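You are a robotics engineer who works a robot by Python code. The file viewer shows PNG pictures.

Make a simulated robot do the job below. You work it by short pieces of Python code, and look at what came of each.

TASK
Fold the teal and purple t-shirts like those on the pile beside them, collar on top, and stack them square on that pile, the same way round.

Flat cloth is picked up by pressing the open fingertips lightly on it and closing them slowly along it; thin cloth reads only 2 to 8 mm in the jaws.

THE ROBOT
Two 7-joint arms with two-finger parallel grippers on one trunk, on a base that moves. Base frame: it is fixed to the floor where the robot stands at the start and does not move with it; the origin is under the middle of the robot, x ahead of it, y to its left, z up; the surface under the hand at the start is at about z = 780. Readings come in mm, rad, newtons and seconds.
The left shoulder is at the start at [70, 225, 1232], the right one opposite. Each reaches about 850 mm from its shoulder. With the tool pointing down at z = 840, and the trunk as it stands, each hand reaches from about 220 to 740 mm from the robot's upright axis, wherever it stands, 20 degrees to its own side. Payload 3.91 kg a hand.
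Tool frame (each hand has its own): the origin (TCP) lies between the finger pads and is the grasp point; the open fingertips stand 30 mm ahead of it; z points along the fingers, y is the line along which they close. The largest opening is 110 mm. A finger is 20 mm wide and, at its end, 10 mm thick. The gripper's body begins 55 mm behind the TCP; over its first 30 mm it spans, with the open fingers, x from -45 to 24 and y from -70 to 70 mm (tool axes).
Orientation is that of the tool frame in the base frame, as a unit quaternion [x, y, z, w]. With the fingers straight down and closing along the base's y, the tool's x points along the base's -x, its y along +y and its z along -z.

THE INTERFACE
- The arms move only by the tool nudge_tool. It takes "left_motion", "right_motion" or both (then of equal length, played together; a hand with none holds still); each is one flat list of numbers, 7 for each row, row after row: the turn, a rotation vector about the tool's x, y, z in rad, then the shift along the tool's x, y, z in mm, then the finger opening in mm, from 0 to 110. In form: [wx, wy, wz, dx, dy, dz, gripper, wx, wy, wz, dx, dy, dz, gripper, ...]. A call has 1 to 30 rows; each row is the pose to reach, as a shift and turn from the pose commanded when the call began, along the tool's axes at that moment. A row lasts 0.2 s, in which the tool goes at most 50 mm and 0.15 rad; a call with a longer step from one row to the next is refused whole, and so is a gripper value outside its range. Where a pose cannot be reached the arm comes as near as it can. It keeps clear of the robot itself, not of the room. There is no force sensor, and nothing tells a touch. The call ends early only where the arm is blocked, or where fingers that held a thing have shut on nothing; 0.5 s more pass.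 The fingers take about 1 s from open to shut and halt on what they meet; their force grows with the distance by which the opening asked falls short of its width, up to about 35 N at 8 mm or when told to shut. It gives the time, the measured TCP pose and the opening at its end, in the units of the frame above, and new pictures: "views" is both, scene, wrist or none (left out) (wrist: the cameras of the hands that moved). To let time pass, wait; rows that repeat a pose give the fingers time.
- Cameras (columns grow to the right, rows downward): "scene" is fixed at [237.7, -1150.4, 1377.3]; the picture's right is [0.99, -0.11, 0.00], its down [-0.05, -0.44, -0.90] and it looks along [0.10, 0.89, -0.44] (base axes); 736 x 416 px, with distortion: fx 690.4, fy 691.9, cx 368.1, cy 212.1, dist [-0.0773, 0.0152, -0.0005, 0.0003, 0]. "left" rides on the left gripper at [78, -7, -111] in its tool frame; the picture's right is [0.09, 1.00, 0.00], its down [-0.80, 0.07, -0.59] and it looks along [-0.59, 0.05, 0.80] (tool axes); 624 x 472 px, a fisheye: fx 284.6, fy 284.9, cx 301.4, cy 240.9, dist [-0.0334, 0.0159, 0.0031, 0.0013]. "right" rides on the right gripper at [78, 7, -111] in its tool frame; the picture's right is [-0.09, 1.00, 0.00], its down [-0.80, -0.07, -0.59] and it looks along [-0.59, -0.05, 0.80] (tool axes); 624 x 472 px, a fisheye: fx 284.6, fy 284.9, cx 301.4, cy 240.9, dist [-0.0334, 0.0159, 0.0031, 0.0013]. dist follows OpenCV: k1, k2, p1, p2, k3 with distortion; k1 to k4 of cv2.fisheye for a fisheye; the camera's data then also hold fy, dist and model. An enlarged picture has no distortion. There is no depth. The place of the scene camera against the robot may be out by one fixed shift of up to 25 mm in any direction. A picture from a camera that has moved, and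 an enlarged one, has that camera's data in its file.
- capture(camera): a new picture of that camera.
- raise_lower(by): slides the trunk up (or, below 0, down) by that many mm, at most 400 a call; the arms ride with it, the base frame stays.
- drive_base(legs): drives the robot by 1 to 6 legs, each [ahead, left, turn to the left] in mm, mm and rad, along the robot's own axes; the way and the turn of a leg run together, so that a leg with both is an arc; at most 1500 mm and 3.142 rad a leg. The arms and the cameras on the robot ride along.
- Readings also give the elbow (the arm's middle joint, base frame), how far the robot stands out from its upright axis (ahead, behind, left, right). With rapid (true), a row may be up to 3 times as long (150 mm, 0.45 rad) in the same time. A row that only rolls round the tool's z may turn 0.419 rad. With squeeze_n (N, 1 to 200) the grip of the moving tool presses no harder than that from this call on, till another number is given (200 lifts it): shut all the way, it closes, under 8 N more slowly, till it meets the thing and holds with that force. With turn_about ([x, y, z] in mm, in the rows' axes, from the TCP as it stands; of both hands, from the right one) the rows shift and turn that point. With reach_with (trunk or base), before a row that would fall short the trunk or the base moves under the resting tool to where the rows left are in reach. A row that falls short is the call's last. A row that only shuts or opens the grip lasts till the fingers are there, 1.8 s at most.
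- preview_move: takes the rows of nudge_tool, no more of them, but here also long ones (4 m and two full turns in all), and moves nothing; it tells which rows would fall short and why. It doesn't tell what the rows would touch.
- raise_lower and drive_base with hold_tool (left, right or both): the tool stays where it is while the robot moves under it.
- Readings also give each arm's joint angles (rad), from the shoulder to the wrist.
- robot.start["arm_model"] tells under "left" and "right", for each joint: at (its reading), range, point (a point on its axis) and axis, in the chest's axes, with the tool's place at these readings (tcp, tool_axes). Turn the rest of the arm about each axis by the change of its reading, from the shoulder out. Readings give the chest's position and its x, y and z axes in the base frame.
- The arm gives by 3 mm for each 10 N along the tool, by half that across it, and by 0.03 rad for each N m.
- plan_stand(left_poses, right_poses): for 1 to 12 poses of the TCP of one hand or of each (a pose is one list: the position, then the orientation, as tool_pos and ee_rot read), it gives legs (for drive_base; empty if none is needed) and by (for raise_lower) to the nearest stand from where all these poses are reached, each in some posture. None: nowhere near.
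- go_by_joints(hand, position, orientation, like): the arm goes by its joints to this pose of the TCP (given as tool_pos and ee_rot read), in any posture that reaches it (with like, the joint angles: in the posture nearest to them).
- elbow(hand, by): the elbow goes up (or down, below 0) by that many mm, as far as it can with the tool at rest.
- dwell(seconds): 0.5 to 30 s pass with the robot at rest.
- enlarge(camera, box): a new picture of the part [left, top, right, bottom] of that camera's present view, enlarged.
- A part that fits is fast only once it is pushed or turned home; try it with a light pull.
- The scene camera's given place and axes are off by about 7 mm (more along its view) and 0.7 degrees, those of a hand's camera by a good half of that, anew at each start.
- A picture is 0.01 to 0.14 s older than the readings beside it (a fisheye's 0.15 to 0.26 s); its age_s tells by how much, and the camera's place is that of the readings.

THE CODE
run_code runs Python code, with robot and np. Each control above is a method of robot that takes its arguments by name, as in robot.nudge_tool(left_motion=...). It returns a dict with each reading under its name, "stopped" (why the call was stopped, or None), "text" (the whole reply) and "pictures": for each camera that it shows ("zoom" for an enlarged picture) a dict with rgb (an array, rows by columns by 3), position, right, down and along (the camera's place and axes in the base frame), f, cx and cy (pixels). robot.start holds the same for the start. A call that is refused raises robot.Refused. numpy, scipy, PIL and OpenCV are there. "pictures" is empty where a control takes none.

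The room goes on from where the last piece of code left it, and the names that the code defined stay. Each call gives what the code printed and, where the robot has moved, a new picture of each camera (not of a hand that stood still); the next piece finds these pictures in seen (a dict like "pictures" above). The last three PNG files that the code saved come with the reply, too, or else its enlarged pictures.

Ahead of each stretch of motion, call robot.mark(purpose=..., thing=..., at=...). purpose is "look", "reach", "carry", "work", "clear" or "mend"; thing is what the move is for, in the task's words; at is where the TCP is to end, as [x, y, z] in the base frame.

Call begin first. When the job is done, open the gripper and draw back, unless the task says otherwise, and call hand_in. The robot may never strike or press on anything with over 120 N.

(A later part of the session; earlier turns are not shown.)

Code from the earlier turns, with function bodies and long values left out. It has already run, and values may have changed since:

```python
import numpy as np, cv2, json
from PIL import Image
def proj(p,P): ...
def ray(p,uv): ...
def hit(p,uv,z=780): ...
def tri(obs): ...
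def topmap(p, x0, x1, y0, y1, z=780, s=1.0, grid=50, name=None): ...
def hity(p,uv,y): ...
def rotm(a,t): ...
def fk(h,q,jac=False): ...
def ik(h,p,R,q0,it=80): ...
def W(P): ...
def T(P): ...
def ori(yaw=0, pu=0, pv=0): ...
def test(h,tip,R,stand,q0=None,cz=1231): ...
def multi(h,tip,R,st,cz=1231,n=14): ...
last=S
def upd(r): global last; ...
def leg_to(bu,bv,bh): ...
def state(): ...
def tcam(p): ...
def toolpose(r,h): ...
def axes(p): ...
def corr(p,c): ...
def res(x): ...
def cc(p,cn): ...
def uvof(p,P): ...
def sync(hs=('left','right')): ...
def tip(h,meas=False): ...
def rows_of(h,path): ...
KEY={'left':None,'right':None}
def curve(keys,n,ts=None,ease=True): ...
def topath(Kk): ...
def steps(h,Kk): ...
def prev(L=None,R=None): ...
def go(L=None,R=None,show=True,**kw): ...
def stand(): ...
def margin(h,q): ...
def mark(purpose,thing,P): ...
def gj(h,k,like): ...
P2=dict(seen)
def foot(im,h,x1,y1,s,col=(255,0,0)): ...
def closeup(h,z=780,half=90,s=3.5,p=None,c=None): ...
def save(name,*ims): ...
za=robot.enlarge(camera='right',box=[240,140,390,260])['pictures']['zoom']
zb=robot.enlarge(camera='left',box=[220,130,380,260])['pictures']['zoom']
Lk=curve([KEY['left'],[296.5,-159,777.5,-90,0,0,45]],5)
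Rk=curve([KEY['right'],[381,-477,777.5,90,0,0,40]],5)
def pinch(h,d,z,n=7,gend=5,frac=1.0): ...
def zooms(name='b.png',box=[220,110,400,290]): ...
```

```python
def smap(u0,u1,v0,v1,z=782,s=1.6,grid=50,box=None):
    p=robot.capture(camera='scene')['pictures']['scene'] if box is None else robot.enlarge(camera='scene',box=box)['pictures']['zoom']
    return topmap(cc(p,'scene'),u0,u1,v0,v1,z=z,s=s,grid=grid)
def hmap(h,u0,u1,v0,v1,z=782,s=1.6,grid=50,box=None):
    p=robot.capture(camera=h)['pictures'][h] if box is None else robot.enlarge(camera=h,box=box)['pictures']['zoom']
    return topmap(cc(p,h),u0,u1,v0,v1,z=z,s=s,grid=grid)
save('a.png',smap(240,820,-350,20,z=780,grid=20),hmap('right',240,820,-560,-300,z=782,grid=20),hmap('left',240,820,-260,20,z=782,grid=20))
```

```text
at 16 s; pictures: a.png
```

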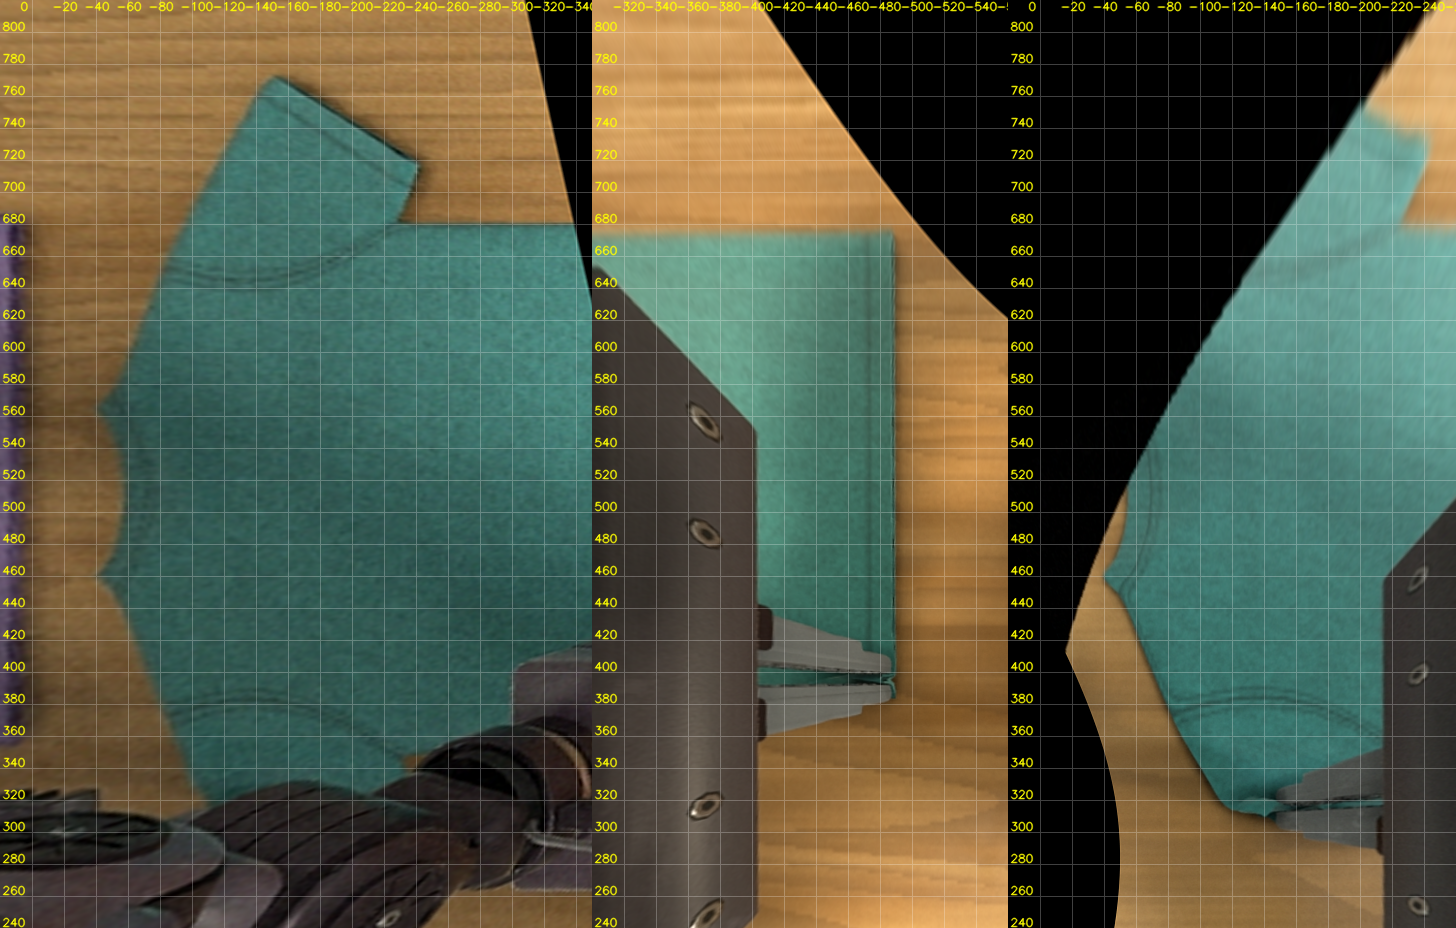

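```python
mark('work','teal t-shirt',(524,-158,795))
Lk=curve([KEY['left'],[325,-158,815,-90,0,0,0],[365,-158,866,-90,-6,0,0],[430,-158,890,-90,-15,0,0]],9,[0,.25,.62,1])
Rk=curve([KEY['right'],[400,-477,791,90,0,0,0],[410,-477,803,90,-8,0,0],[426,-477,810,90,-20,0,0]],9,[0,.25,.62,1])
Lk2=np.vstack([Lk,curve([Lk[-1],[490,-158,860,-90,-25,0,0],[522,-158,797,-90,-35,0,0]],8)]);Rk2=np.vstack([Rk,curve([Rk[-1],[437,-477,805,90,-35,0,0],[443,-477,796,90,-45,0,0]],8)])
r=prev(Lk2,Rk2)
go(Lk,Rk);Z=zooms(box=[170,90,450,310])
```

```text
left max step (np.float64(27.1), np.float64(0.055)) 17
right max step (np.float64(7.8), np.float64(0.075)) 17
left hand would fall short: row 17 (row 17: joint 3, 5 at its end (1 is at the shoulder); short by 8.0 mm and 0.017 rad; the last pose is in reach with the trunk moved by -50.0 mm; with reach_with the robot looks for a place from which the rows are in reach)
t 18.6 stand [  46. -319.] -0.2 chest z 1231.1
left tip [ 429.7 -157.6  890.8] z [-0.25 -0.   -0.97] x [ 0.  1. -0.] grip 3.0 q [ 1.83  0.65 -2.08  1.91 -1.27  0.32  1.2 ] elbow [ 360.   72. 1287.]
right tip [ 425.8 -476.9  810.3] z [-0.35 -0.   -0.94] x [ 0. -1.  0.] grip 3.8 q [ 1.64  0.53 -2.14  1.7  -1.18  0.32  1.12] elbow [ 383. -681. 1240.]
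 err left [-0.3  0.4  0.8] [-0.2 -0.3 -0.1]
 err right [-0.2  0.1  0.3] [0.1 0.2 0.1]
["left joints allow a turn about the tool's z of: [4.363, -1.745]", "right joints allow a turn about the tool's z of: [1.92, -4.189]"]
at 19 s; pictures: scene, right, left, b.png
```

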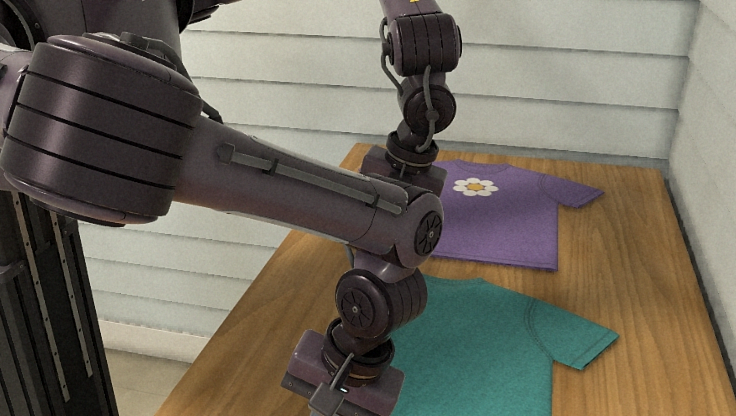

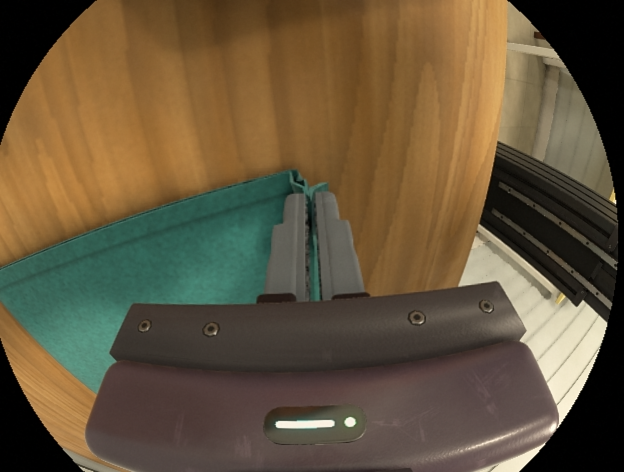

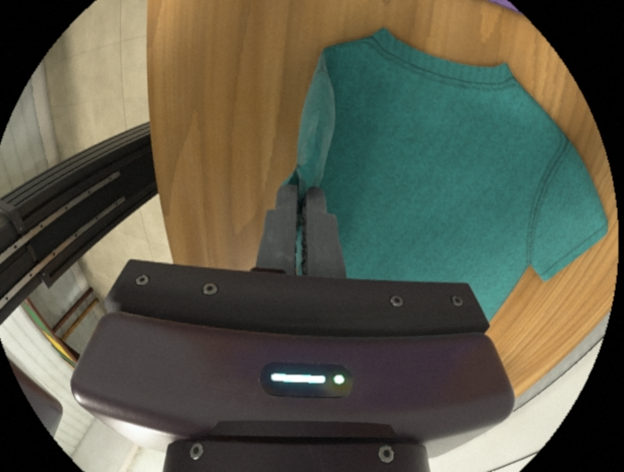

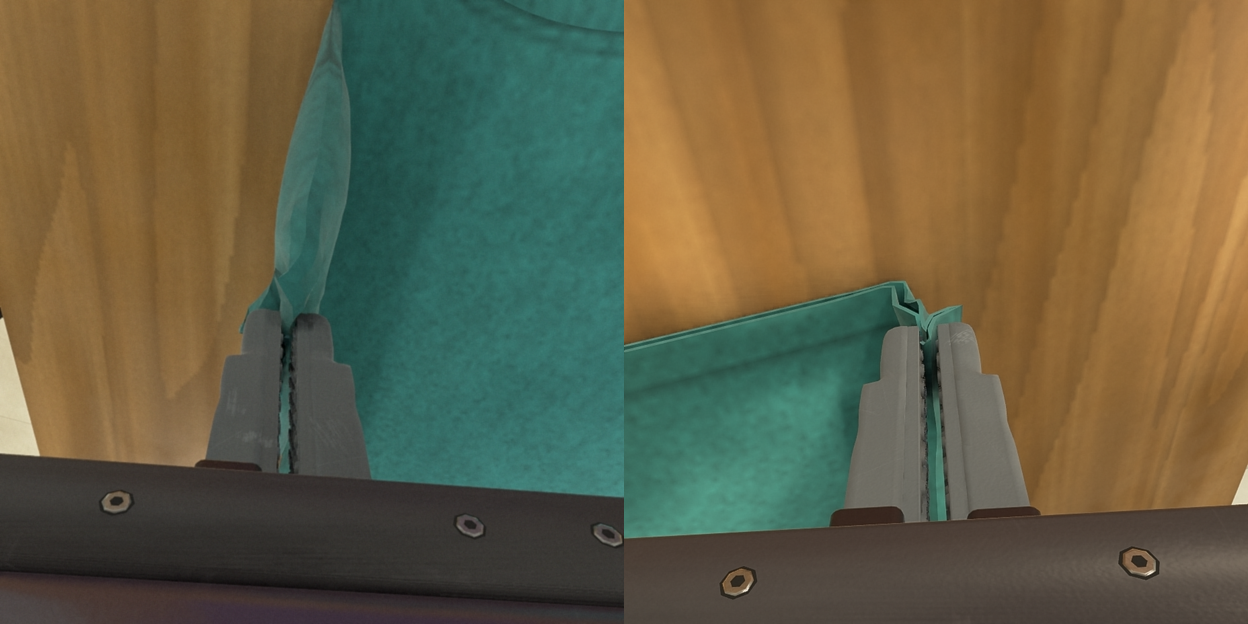

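```python
za=robot.enlarge(camera='right',box=[265,150,345,230])['pictures']['zoom']
save('a.png',za['rgb'],closeup('right',z=782,half=70,s=4.4))
save('b.png',hmap('left',300,820,-300,20,z=782,grid=20,s=1.8),hmap('right',300,820,-560,-300,z=782,grid=20,s=1.8))
```

```text
at 19 s; pictures: a.png, b.png
```

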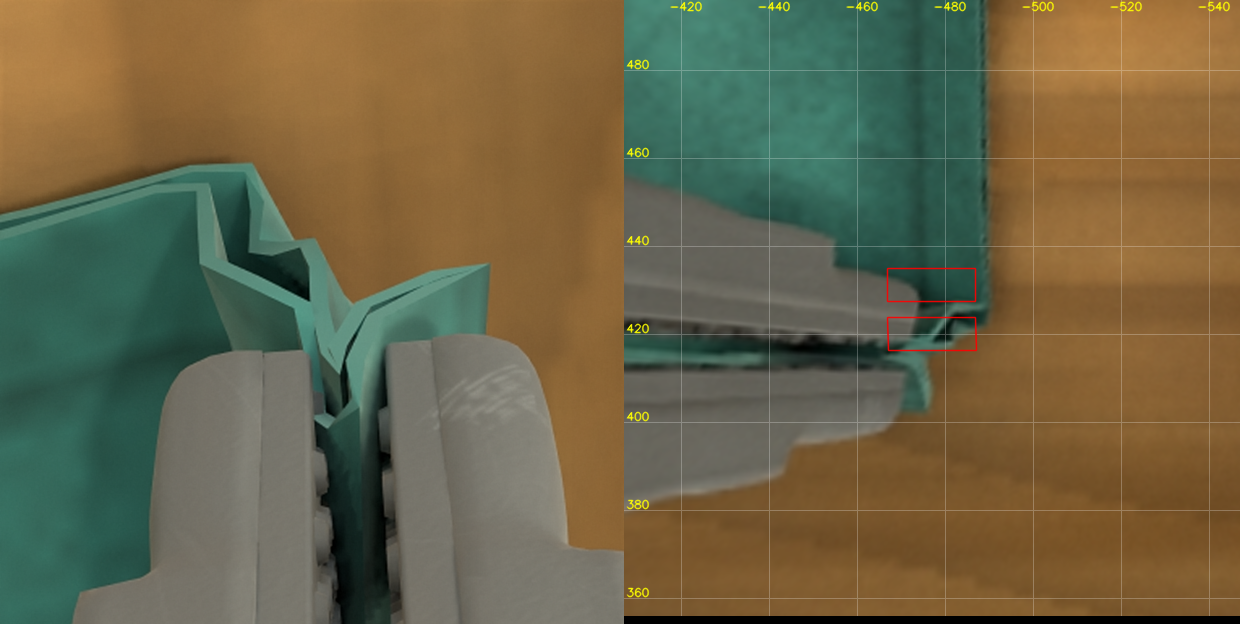

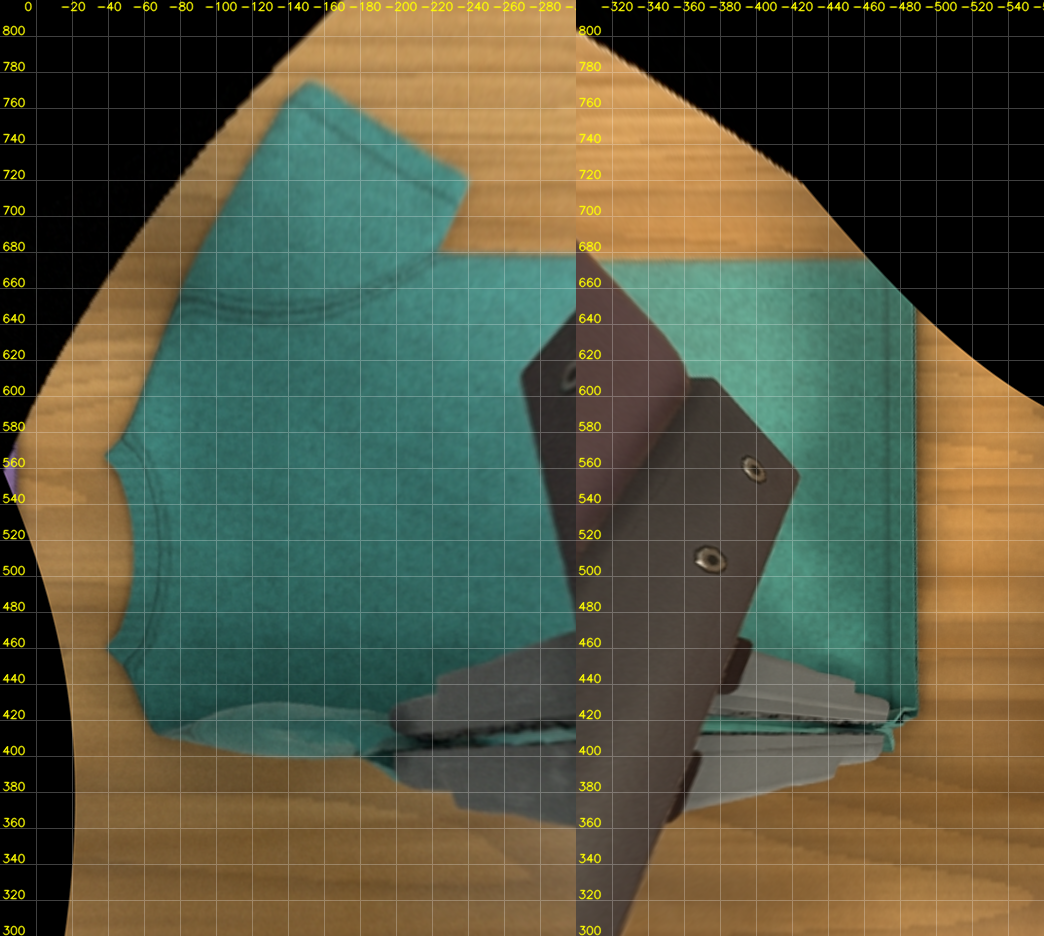

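```python
Lk=curve([KEY['left'],[490,-158,860,-90,-22,0,0],[524,-158,798,-90,-27,0,0]],8);Rk=curve([KEY['right'],[439,-477,806,90,-36,0,0],[448,-477,796,90,-48,0,0]],8)
r=prev(Lk,Rk)
if not any('short' in k for k in r):
    go(Lk,Rk);Z=zooms(box=[200,100,420,300])
```

```text
left max step (np.float64(21.2), np.float64(0.035)) 8
right max step (np.float64(6.4), np.float64(0.08)) 8
right hand would fall short: row 8 (row 8: joint 3, 5 at its end (1 is at the shoulder); short by 5.0 mm and 0.035 rad; the last pose is in reach with the trunk moved by 100.0 mm; with reach_with the robot looks for a place from which the rows are in reach)
at 19 s; pictures: scene
```

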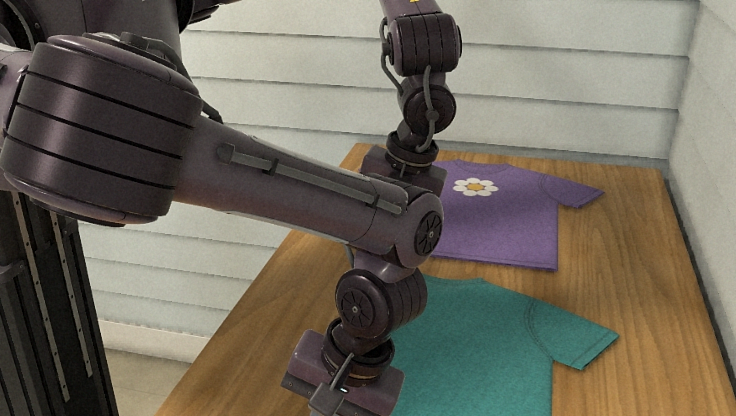

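```python
Rk=curve([KEY['right'],[439,-477,806,90,-34,0,0],[448,-477,795,90,-43,0,0]],8)
r=prev(Lk,Rk)
if not any('short' in k for k in r):
    go(Lk,Rk);Z=zooms(box=[200,100,420,300])
```

```text
left max step (np.float64(21.2), np.float64(0.035)) 8
right max step (np.float64(6.0), np.float64(0.07)) 8
every row is in reach
t 21.6 stand [  46. -319.] -0.2 chest z 1228.8
left tip [ 523.4 -156.8  798.7] z [-0.45 -0.   -0.89] x [-0.  1. -0.] grip 3.0 q [ 1.57  0.19 -2.29  1.   -1.29  0.71  0.75] elbow [ 413.  -54. 1216.]
right tip [ 447.9 -477.1  795.2] z [-0.68  0.   -0.73] x [-0. -1. -0.] grip 3.8 q [ 1.54  0.08 -2.48  1.02 -1.31  1.02  0.73] elbow [ 415. -558. 1205.]
 err left [-0.6  1.2  0.7] [-0.3 -0.2  0. ]
 err right [-0.1 -0.1  0.2] [ 0.  -0.1 -0.1]
["left joints allow a turn about the tool's z of: [3.84, -2.269]", "right joints allow a turn about the tool's z of: [2.269, -3.665]"]
at 22 s; pictures: scene, right, left, b.png
```

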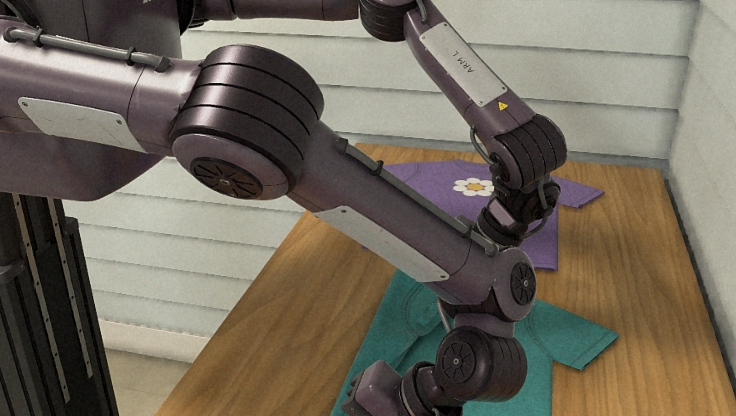

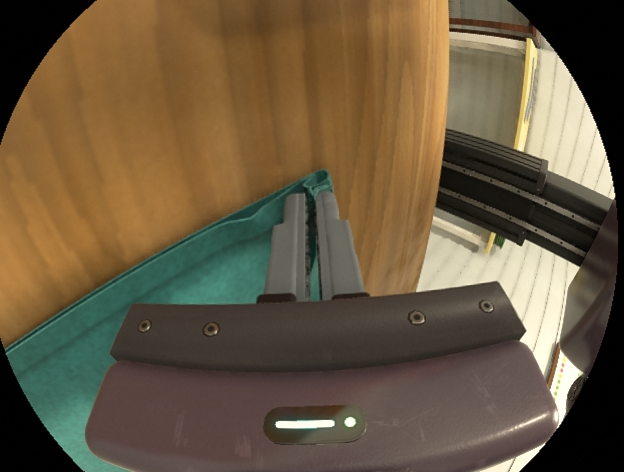

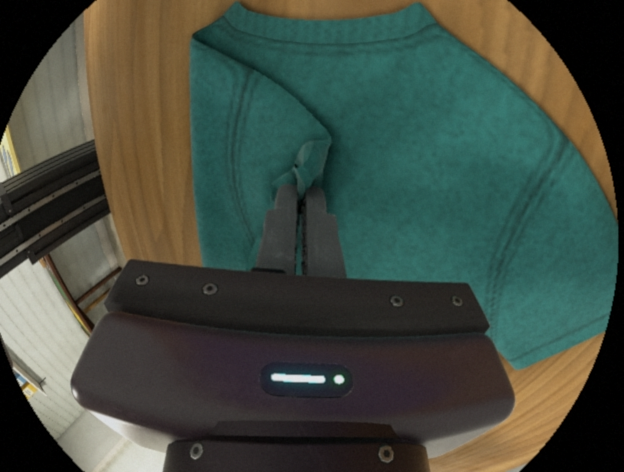

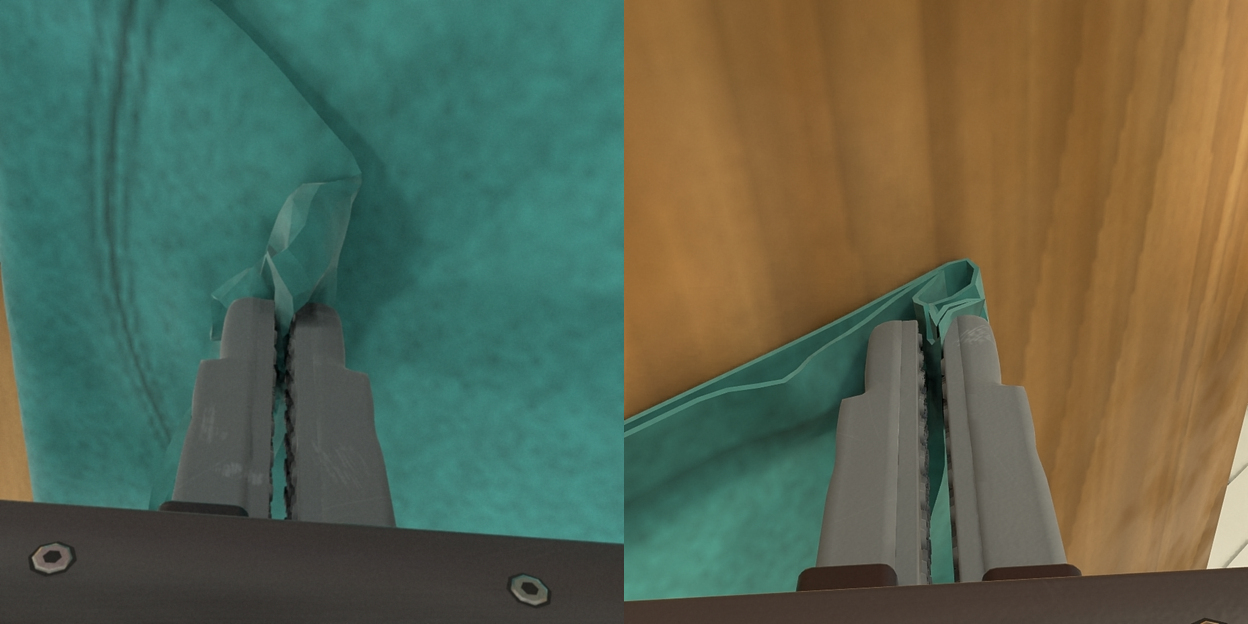

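```python
save('b.png',hmap('left',360,700,-300,0,z=784,grid=20,s=2.2),hmap('right',360,700,-540,-380,z=784,grid=20,s=2.2),smap(360,700,-360,-40,z=784,grid=20,s=2.2,box=[320,250,560,416]))
za=robot.enlarge(camera='scene',box=[320,260,520,416])['pictures']['zoom'];zb=robot.enlarge(camera='right',box=[270,150,350,230])['pictures']['zoom'];save('a.png',za['rgb'],zb['rgb'])
```

```text
at 22 s; pictures: b.png, a.png
```

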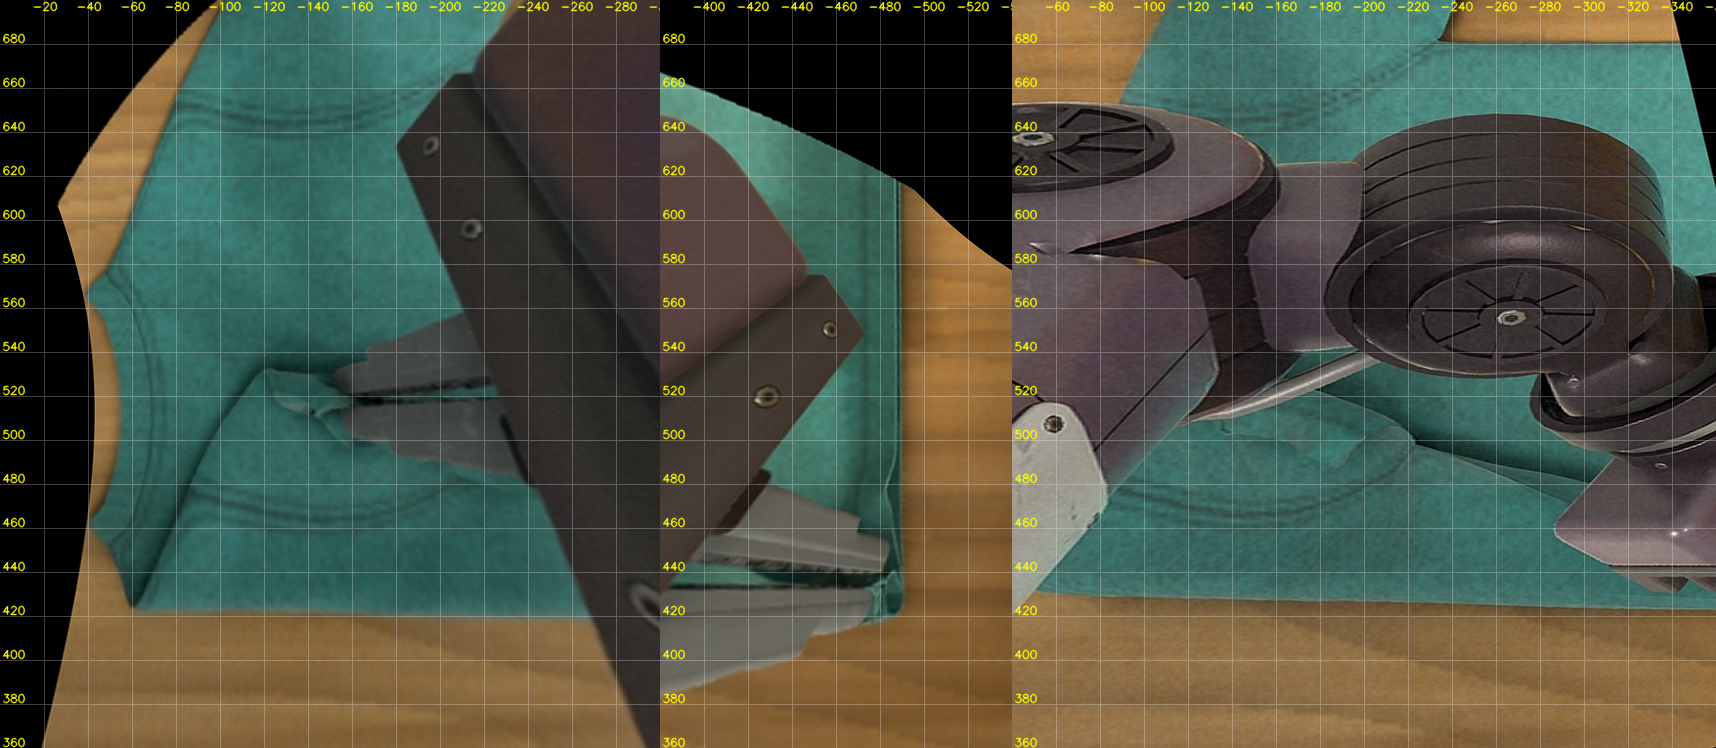

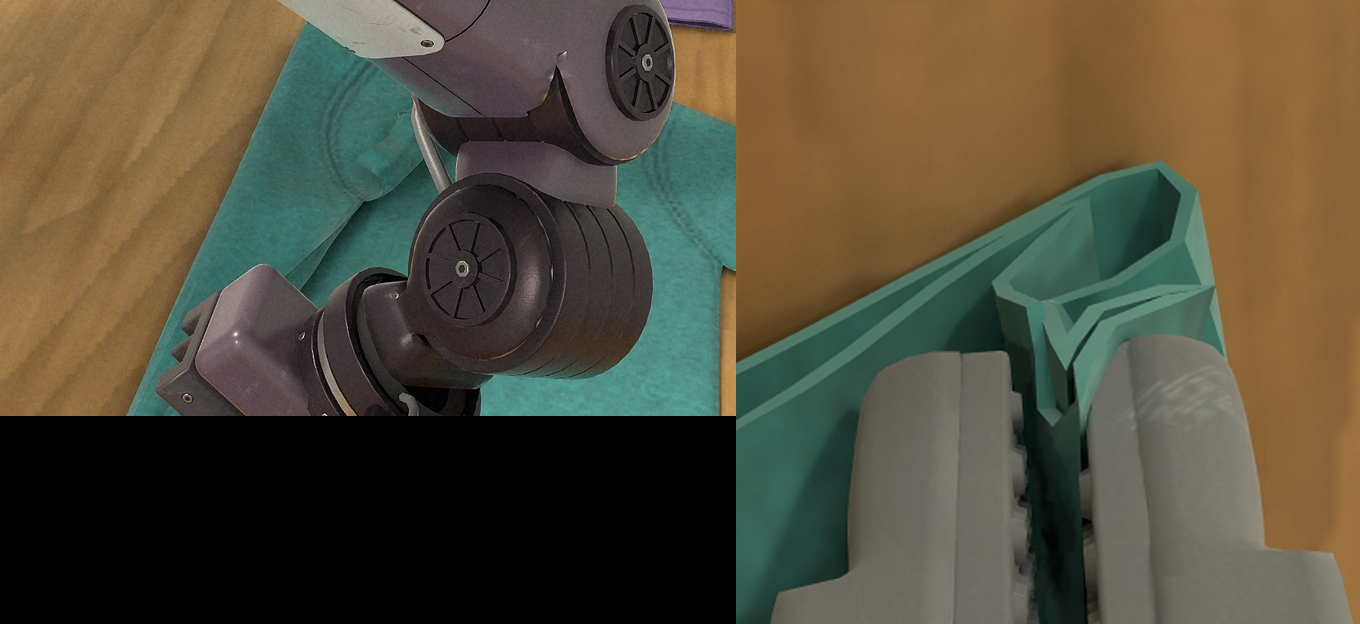

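```python
mark('clear','teal t-shirt',(440,-477,803))
def opening(h,g,sgn,n=3):
    k=KEY[h].copy(); R=ori(*k[3:6]); y=R[:,1]*np.sign(R[:2,1]@np.array(sgn)); k2=k.copy(); k2[:3]+=y*(g-4)/2; k2[6]=g
    k[6]=8
    return np.vstack([curve([k,k2],n,ease=False),k2])
go(opening('left',32,(-1,0)),opening('right',28,(-1,0)));Z=zooms(box=[220,110,400,290])
za=robot.enlarge(camera='scene',box=[320,260,520,416])['pictures']['zoom'];save('a.png',za['rgb'])
```

```text
t 22.7 stand [  46. -319.] -0.2 chest z 1228.8
left tip [ 510.7 -156.4  804.7] z [-0.45 -0.   -0.89] x [-0.  1. -0.] grip 32.0 q [ 1.59  0.25 -2.25  1.11 -1.29  0.66  0.79] elbow [ 410.  -37. 1223.]
right tip [ 438.6 -476.9  803.4] z [-0.68  0.   -0.73] x [-0. -1. -0.] grip 27.8 q [ 1.57  0.14 -2.43  1.1  -1.31  0.96  0.76] elbow [ 414. -573. 1214.]
 err left [-0.8  1.6  0.3] [-0.3 -0.4  0. ]
 err right [-0.6  0.1  0.2] [ 0.1 -0.2 -0.1]
["left joints allow a turn about the tool's z of: [4.014, -2.269]", "right joints allow a turn about the tool's z of: [2.269, -3.84]"]
at 23 s; pictures: scene, right, left, b.png, a.png
```

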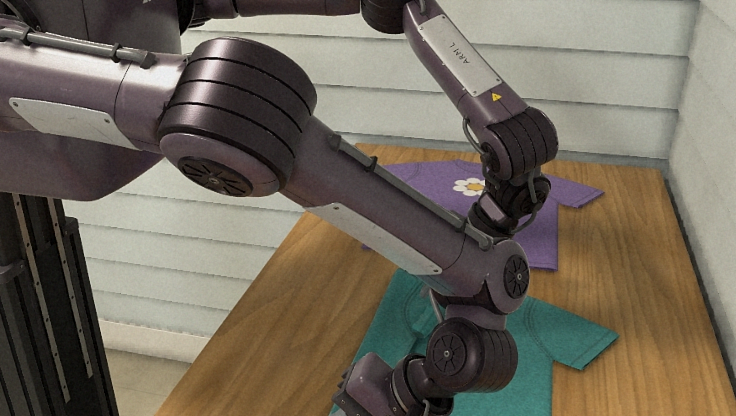

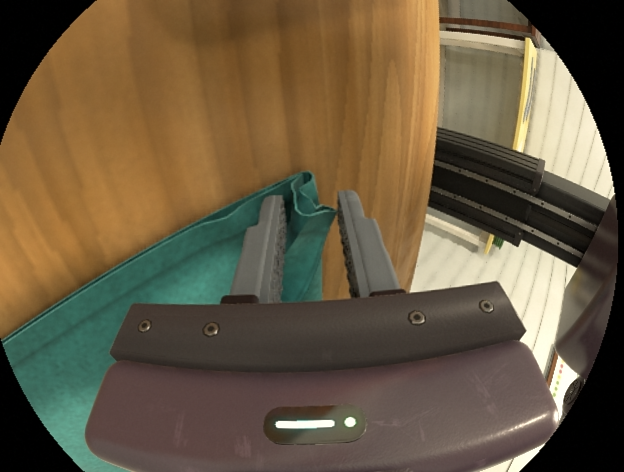

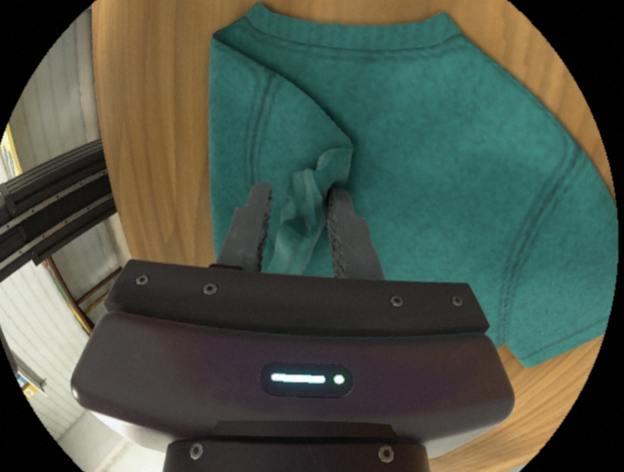

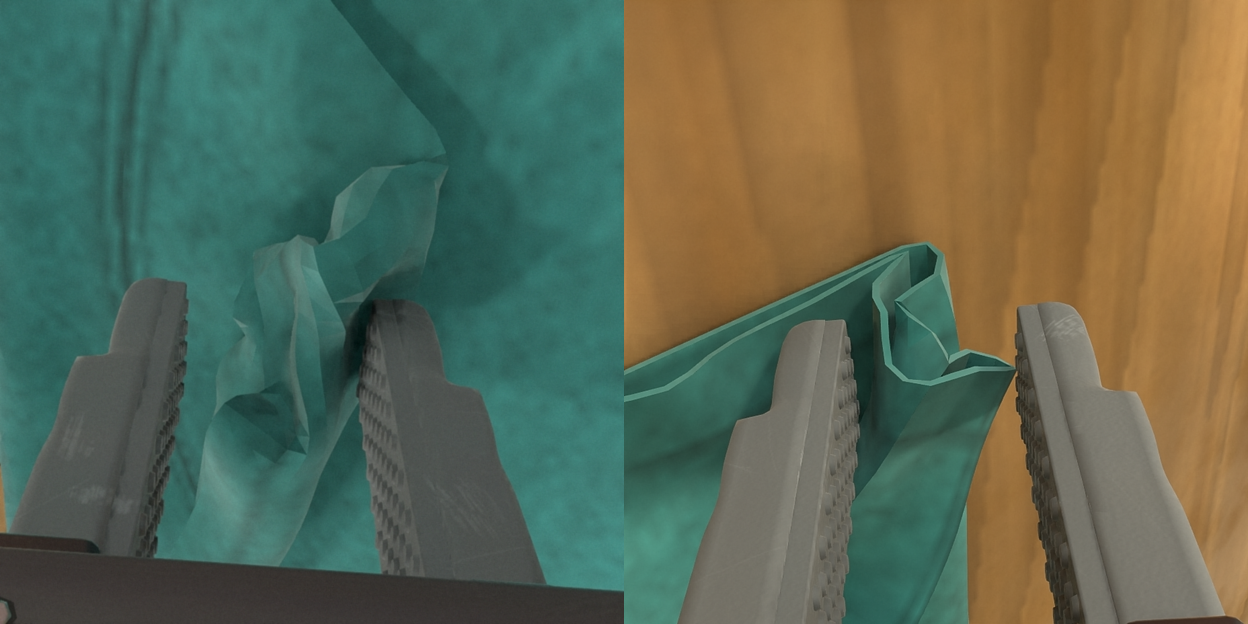

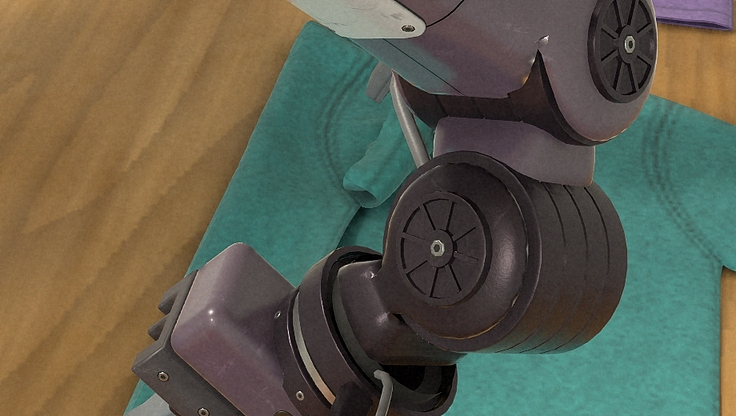

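```python
mark('work','teal t-shirt',(560,-168,793))
Lk=curve([KEY['left'],[514,-163,795,-90,-4,0,50],[560,-168,794,-90,0,0,50]],9,[0,.5,1])
Rk=curve([KEY['right'],[460,-475,801,90,-15,0,50],[492,-473,793,90,0,0,50]],9,[0,.55,1])
r=prev(Lk,Rk)
if not any('short' in k for k in r):
    go(Lk,Rk);Z=zooms(box=[200,100,420,300])
```

```text
left max step (np.float64(12.6), np.float64(0.11)) 9
right max step (np.float64(7.0), np.float64(0.114)) 9
every row is in reach
t 25.8 stand [  46. -319.] -0.2 chest z 1233.0
left tip [ 558.3 -166.8  794.9] z [-0.  0. -1.] x [0. 1. 0.] grip 49.0 q [ 1.62  0.46 -2.14  1.47 -1.03  0.09  1.03] elbow [ 393.   22. 1236.]
right tip [ 492.2 -472.7  793. ] z [-0.  0. -1.] x [ 0. -1. -0.] grip 48.8 q [ 1.66  0.55 -2.19  1.75 -0.99 -0.02  1.17] elbow [ 380. -687. 1246.]
 err left [-1.7  1.2  0.9] [ 0.2 -0.  -0.1]
 err right [0.2 0.3 0. ] [0.1 0.1 0. ]
["left joints allow a turn about the tool's z of: [4.189, -2.094]", "right joints allow a turn about the tool's z of: [1.92, -4.363]"]
at 26 s; pictures: scene, right, left, b.png
```

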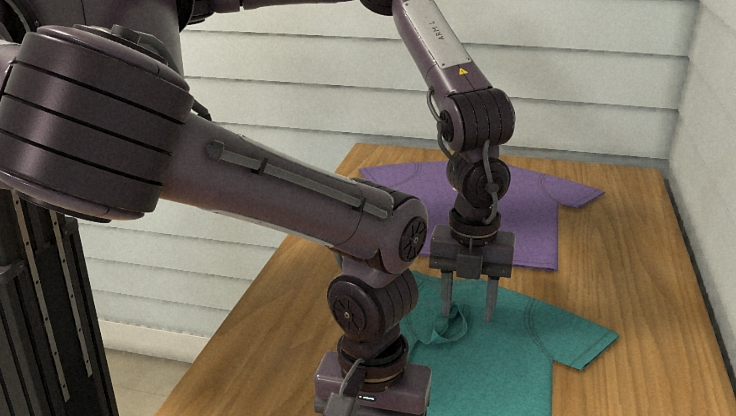

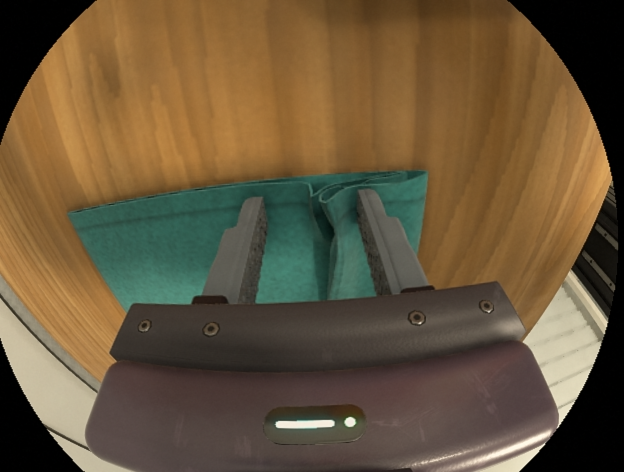

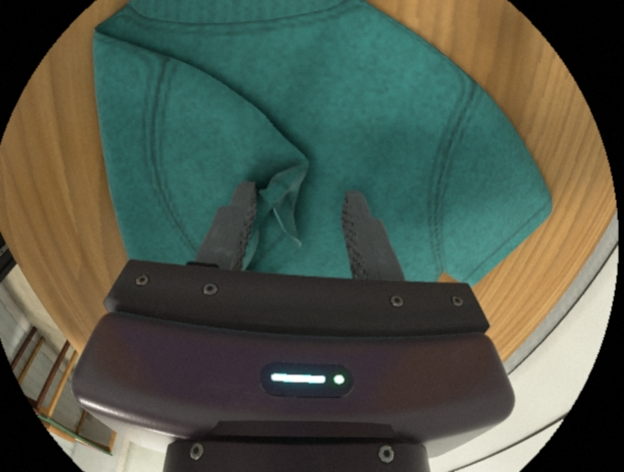

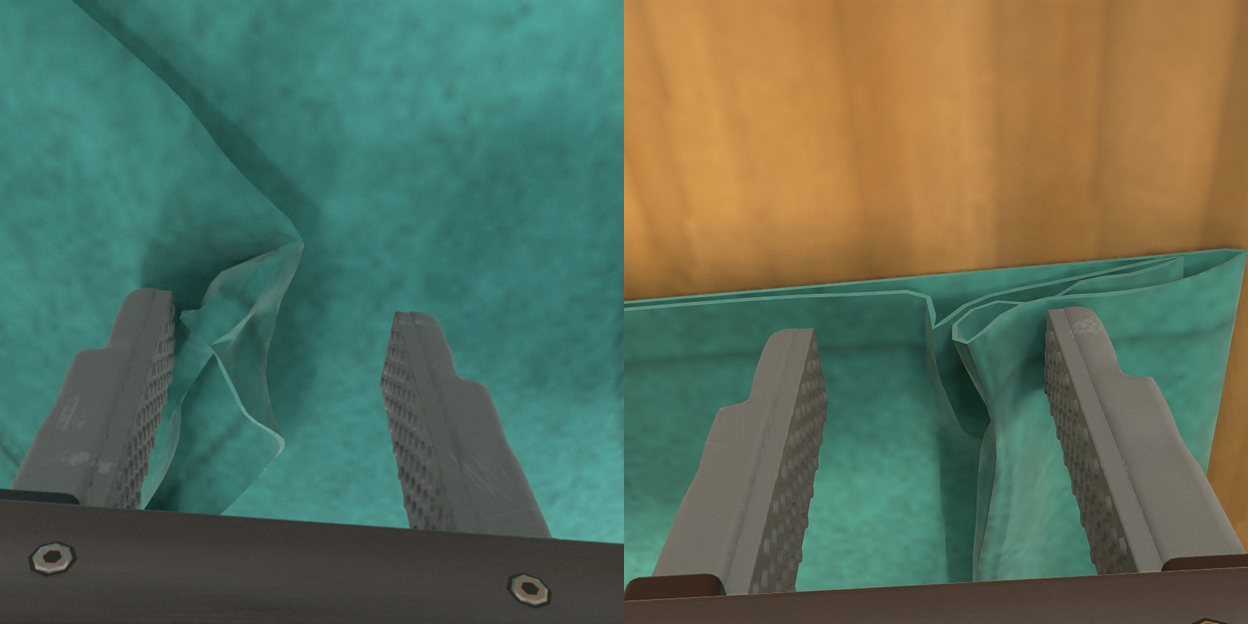

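```python
Lk=curve([KEY['left'],[620,-174,792,-90,0,0,50],[650,-170,805,-90,0,0,46],[665,-165,845,-90,0,0,40]],10,[0,.5,.75,1])
Rk=curve([KEY['right'],[540,-473,792,90,0,0,50],[580,-474,805,90,0,0,46],[625,-477,845,90,0,0,38]],10,[0,.45,.7,1])
r=prev(Lk,Rk)
if not any('short' in k for k in r):
    go(Lk,Rk)
    save('b.png',hmap('left',380,800,-330,0,z=784,grid=20,s=1.8),hmap('right',380,800,-540,-300,z=784,grid=20,s=1.8),smap(380,800,-360,-20,z=784,grid=20,s=1.8,box=[320,250,640,416]))
```

```text
left max step (np.float64(17.0), np.float64(0.0)) 10
right max step (np.float64(22.0), np.float64(0.0)) 10
every row is in reach
t 28.2 stand [  46. -319.] -0.2 chest z 1231.8
left tip [ 664.3 -164.3  845.2] z [ 0.01 -0.   -1.  ] x [ 0.  1. -0.] grip 40.0 q [ 1.66  0.22 -2.18  0.97 -1.11  0.39  0.81] elbow [ 412.  -44. 1246.]
right tip [ 625.2 -477.1  845.2] z [-0.    0.01 -1.  ] x [-0.   -1.   -0.01] grip 39.8 q [ 1.71  0.34 -2.17  1.23 -1.08  0.3   0.92] elbow [ 402. -631. 1261.]
 err left [-0.7  0.7  0.2] [-0.2 -0.3 -0.1]
 err right [ 0.2 -0.1  0.2] [ 0.3 -0.1 -0.1]
["left joints allow a turn about the tool's z of: [4.014, -2.443]", "right joints allow a turn about the tool's z of: [2.269, -4.189]"]
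at 28 s; pictures: scene, right, left, b.png
```

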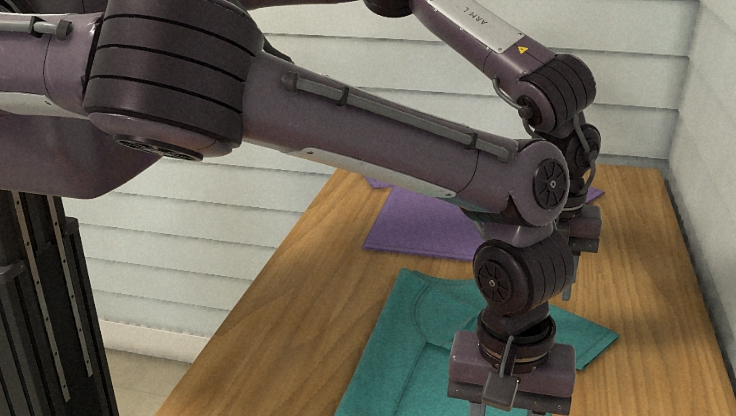

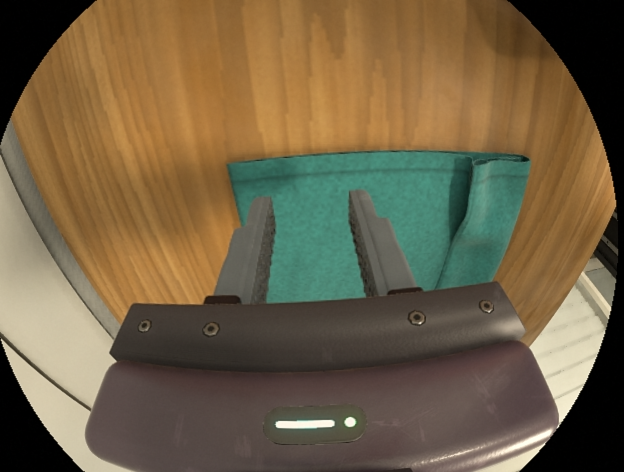

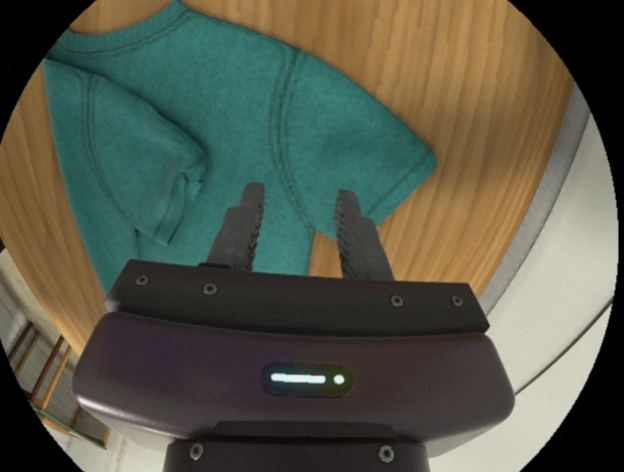

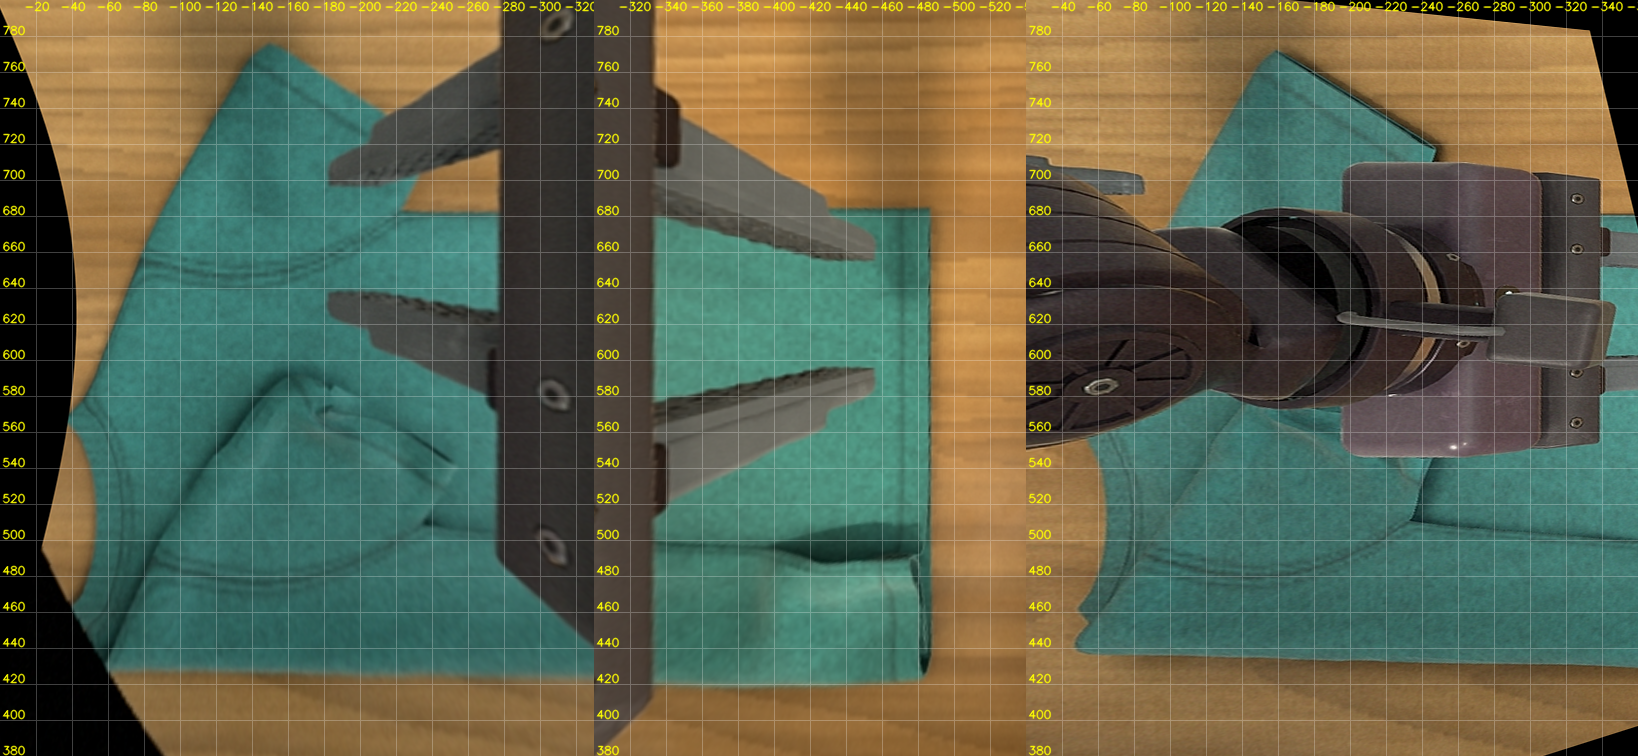

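```python
def spheres(h,q):
    p,R,pts=fk(h,q); out=[]
    for a,b,r,n in ((pts[1],pts[3],58,5),(pts[3],pts[4],46,7)):
        for s in np.linspace(0,1,n): out.append(np.r_[a+(b-a)*s,r])
    for c,r in [((-8,-45,-75),35),((-8,0,-75),35),((-8,45,-75),35),((-5,-35,-115),38),((-5,35,-115),38),((0,0,-150),45),((0,0,-190),50),((85,0,-120),28),((0,0,-20),18),((0,0,15),15)]:
        out.append(np.r_[p+R@np.array(c,float),r])
    return np.array(out)
def clear(sl,sr): return (np.linalg.norm(sl[:,None,:3]-sr[None,:,:3],axis=2)-sl[:,None,3]-sr[None,:,3]).min()
def chestclear(s):
    s=s[5:]; d=np.maximum(np.abs(s[:,:3]-[40,0,-20])-[110,110,150],0); return (np.linalg.norm(d,axis=1)-s[:,3]).min()
QL=np.array([1.66,0.45,-2.15,1.5,-1.05,0.1,1.0])
def sols(h,k,st,cz):
    out=[]
    for j1,j3 in ((1.25,-1.7),(1.65,-2.15),(1.95,-2.45)):
        for j7 in (0.0,2.0):
            q0=QL.copy();q0[0]=j1;q0[2]=j3;q0[6]=j7
            q,er,_=test(h,k[:3],ori(*k[3:6]),st,q0,cz)
            if er<1: out.append(q);break
    return out
def pair(kl,kr,st,cz):
    a=sols('left',kl,st,cz);b=sols('right',kr,st,cz)
    if not a or not b: return 'L' if b else ('R' if a else 'LR')
    best=max(((min(clear(spheres('left',x),spheres('right',y)),chestclear(spheres('left',x)),chestclear(spheres('right',y))),x[6],y[6]) for x in a for y in b))
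    return '%d(%.1f,%.1f)'%best
seq=[((585,-90,783,-180,-8,0),(445,-90,783,0,8,0)),((585,-270,960,-180,-8,15),(445,-270,960,0,8,15)),((585,-440,805,-180,-8,35),(445,-440,805,0,8,35)),((585,-460,790,-180,-8,0),(445,-460,790,0,8,0))]
import time;t0=time.time()
for st in [(100,-320,0),(100,-200,-20),(100,-120,-30),(110,-50,-40),(110,0,-50),(110,-100,-45)]:
    print(st,[pair(a,b,st,1200) for a,b in seq])
print(time.time()-t0)
```

```text
(100, -320, 0) ['R', 'R', 'L', 'L']
(100, -200, -20) ['R', '72(-0.1,3.0)', 'L', 'L']
(100, -120, -30) ['79(-0.1,2.8)', '72(-0.0,2.7)', 'L', 'L']
(110, -50, -40) ['71(0.0,2.6)', '71(0.0,2.4)', 'L', 'L']
(110, 0, -50) ['81(0.1,2.5)', '71(0.1,2.1)', 'L', 'L']
(110, -100, -45) ['R', '81(0.1,2.5)', 'L', '83(0.0,1.9)']
2.7553861141204834
at 28 s; pictures: none, as the robot has not moved
```

```python
far=[((740,-160,783,-90,0,0),(655,-477,783,90,0,0)),((500,-160,797,-90,40,0),(580,-477,795,90,45,0))]
seq=[((585,-90,783,-180,-5,0),(445,-90,783,0,5,0)),((585,-270,950,-180,-5,12),(445,-270,950,0,5,12)),((585,-435,805,-180,-5,28),(445,-435,805,0,5,28)),((585,-455,790,-180,-5,0),(445,-455,790,0,5,0))]
lay=[((320,-660,1020,-81,0,0),(342,-796,1020,99,0,0)),((445,-640,830,-81,0,0),(467,-776,830,99,0,0))]
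for cz in (1231,1140):
  for st in [(110,-150,-25),(110,-200,-30),(110,-160,-35),(110,-130,-45),(110,-280,-30),(100,-330,-35)]:
    print(cz,st,[pair(a,b,st,cz) for a,b in far],'|',[pair(a,b,st,cz) for a,b in seq],'|',[pair(a,b,st,cz) for a,b in lay])
```

```text
1231 (110, -150, -25) ['152(1.1,0.4)', '71(1.1,0.3)'] | ['R', '68(0.0,2.8)', 'L', 'L'] | ['L', 'L']
1231 (110, -200, -30) ['R', '64(1.4,0.4)'] | ['R', '72(0.1,2.9)', 'L', '72(-0.2,2.3)'] | ['L', 'L']
1231 (110, -160, -35) ['R', '61(1.1,0.3)'] | ['R', '72(0.1,2.7)', 'L', '72(-0.1,2.1)'] | ['L', 'L']
1231 (110, -130, -45) ['R', '63(1.2,0.3)'] | ['35(-0.2,0.7)', '72(0.2,2.5)', 'L', '72(-0.1,2.0)'] | ['L', 'LR']
1231 (110, -280, -30) ['R', '100(1.7,0.6)'] | ['R', '33(0.1,3.0)', '41(-0.1,2.2)', '72(-0.1,2.5)'] | ['L', '38(1.8,-0.1)']
1231 (100, -330, -35) ['R', '149(-0.6,0.7)'] | ['R', 'R', '67(-0.0,2.3)', '72(-0.1,2.5)'] | ['36(2.4,0.2)', '37(2.0,0.0)']
1140 (110, -150, -25) ['178(1.1,0.4)', '10(2.9,0.4)'] | ['R', '48(-0.0,2.9)', 'L', '37(0.0,2.4)'] | ['LR', 'L']
1140 (110, -200, -30) ['145(1.1,0.5)', 'L'] | ['R', '54(0.0,2.9)', 'L', '72(-0.1,2.4)'] | ['LR', 'L']
1140 (110, -160, -35) ['R', 'L'] | ['R', '54(0.1,2.8)', 'L', '72(-0.1,2.3)'] | ['LR', 'L']
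1140 (110, -130, -45) ['R', 'L'] | ['R', '55(0.2,2.6)', 'L', '72(0.1,2.1)'] | ['LR', 'LR']
1140 (110, -280, -30) ['R', 'L'] | ['R', 'R', '40(-0.1,2.4)', '72(-0.0,2.7)'] | ['L', '38(2.0,-0.0)']
1140 (100, -330, -35) ['R', 'L'] | ['R', 'L', '59(0.0,2.4)', '72(0.0,2.7)'] | ['15(2.4,0.1)', '37(2.2,0.1)']
at 28 s; pictures: none, as the robot has not moved
```

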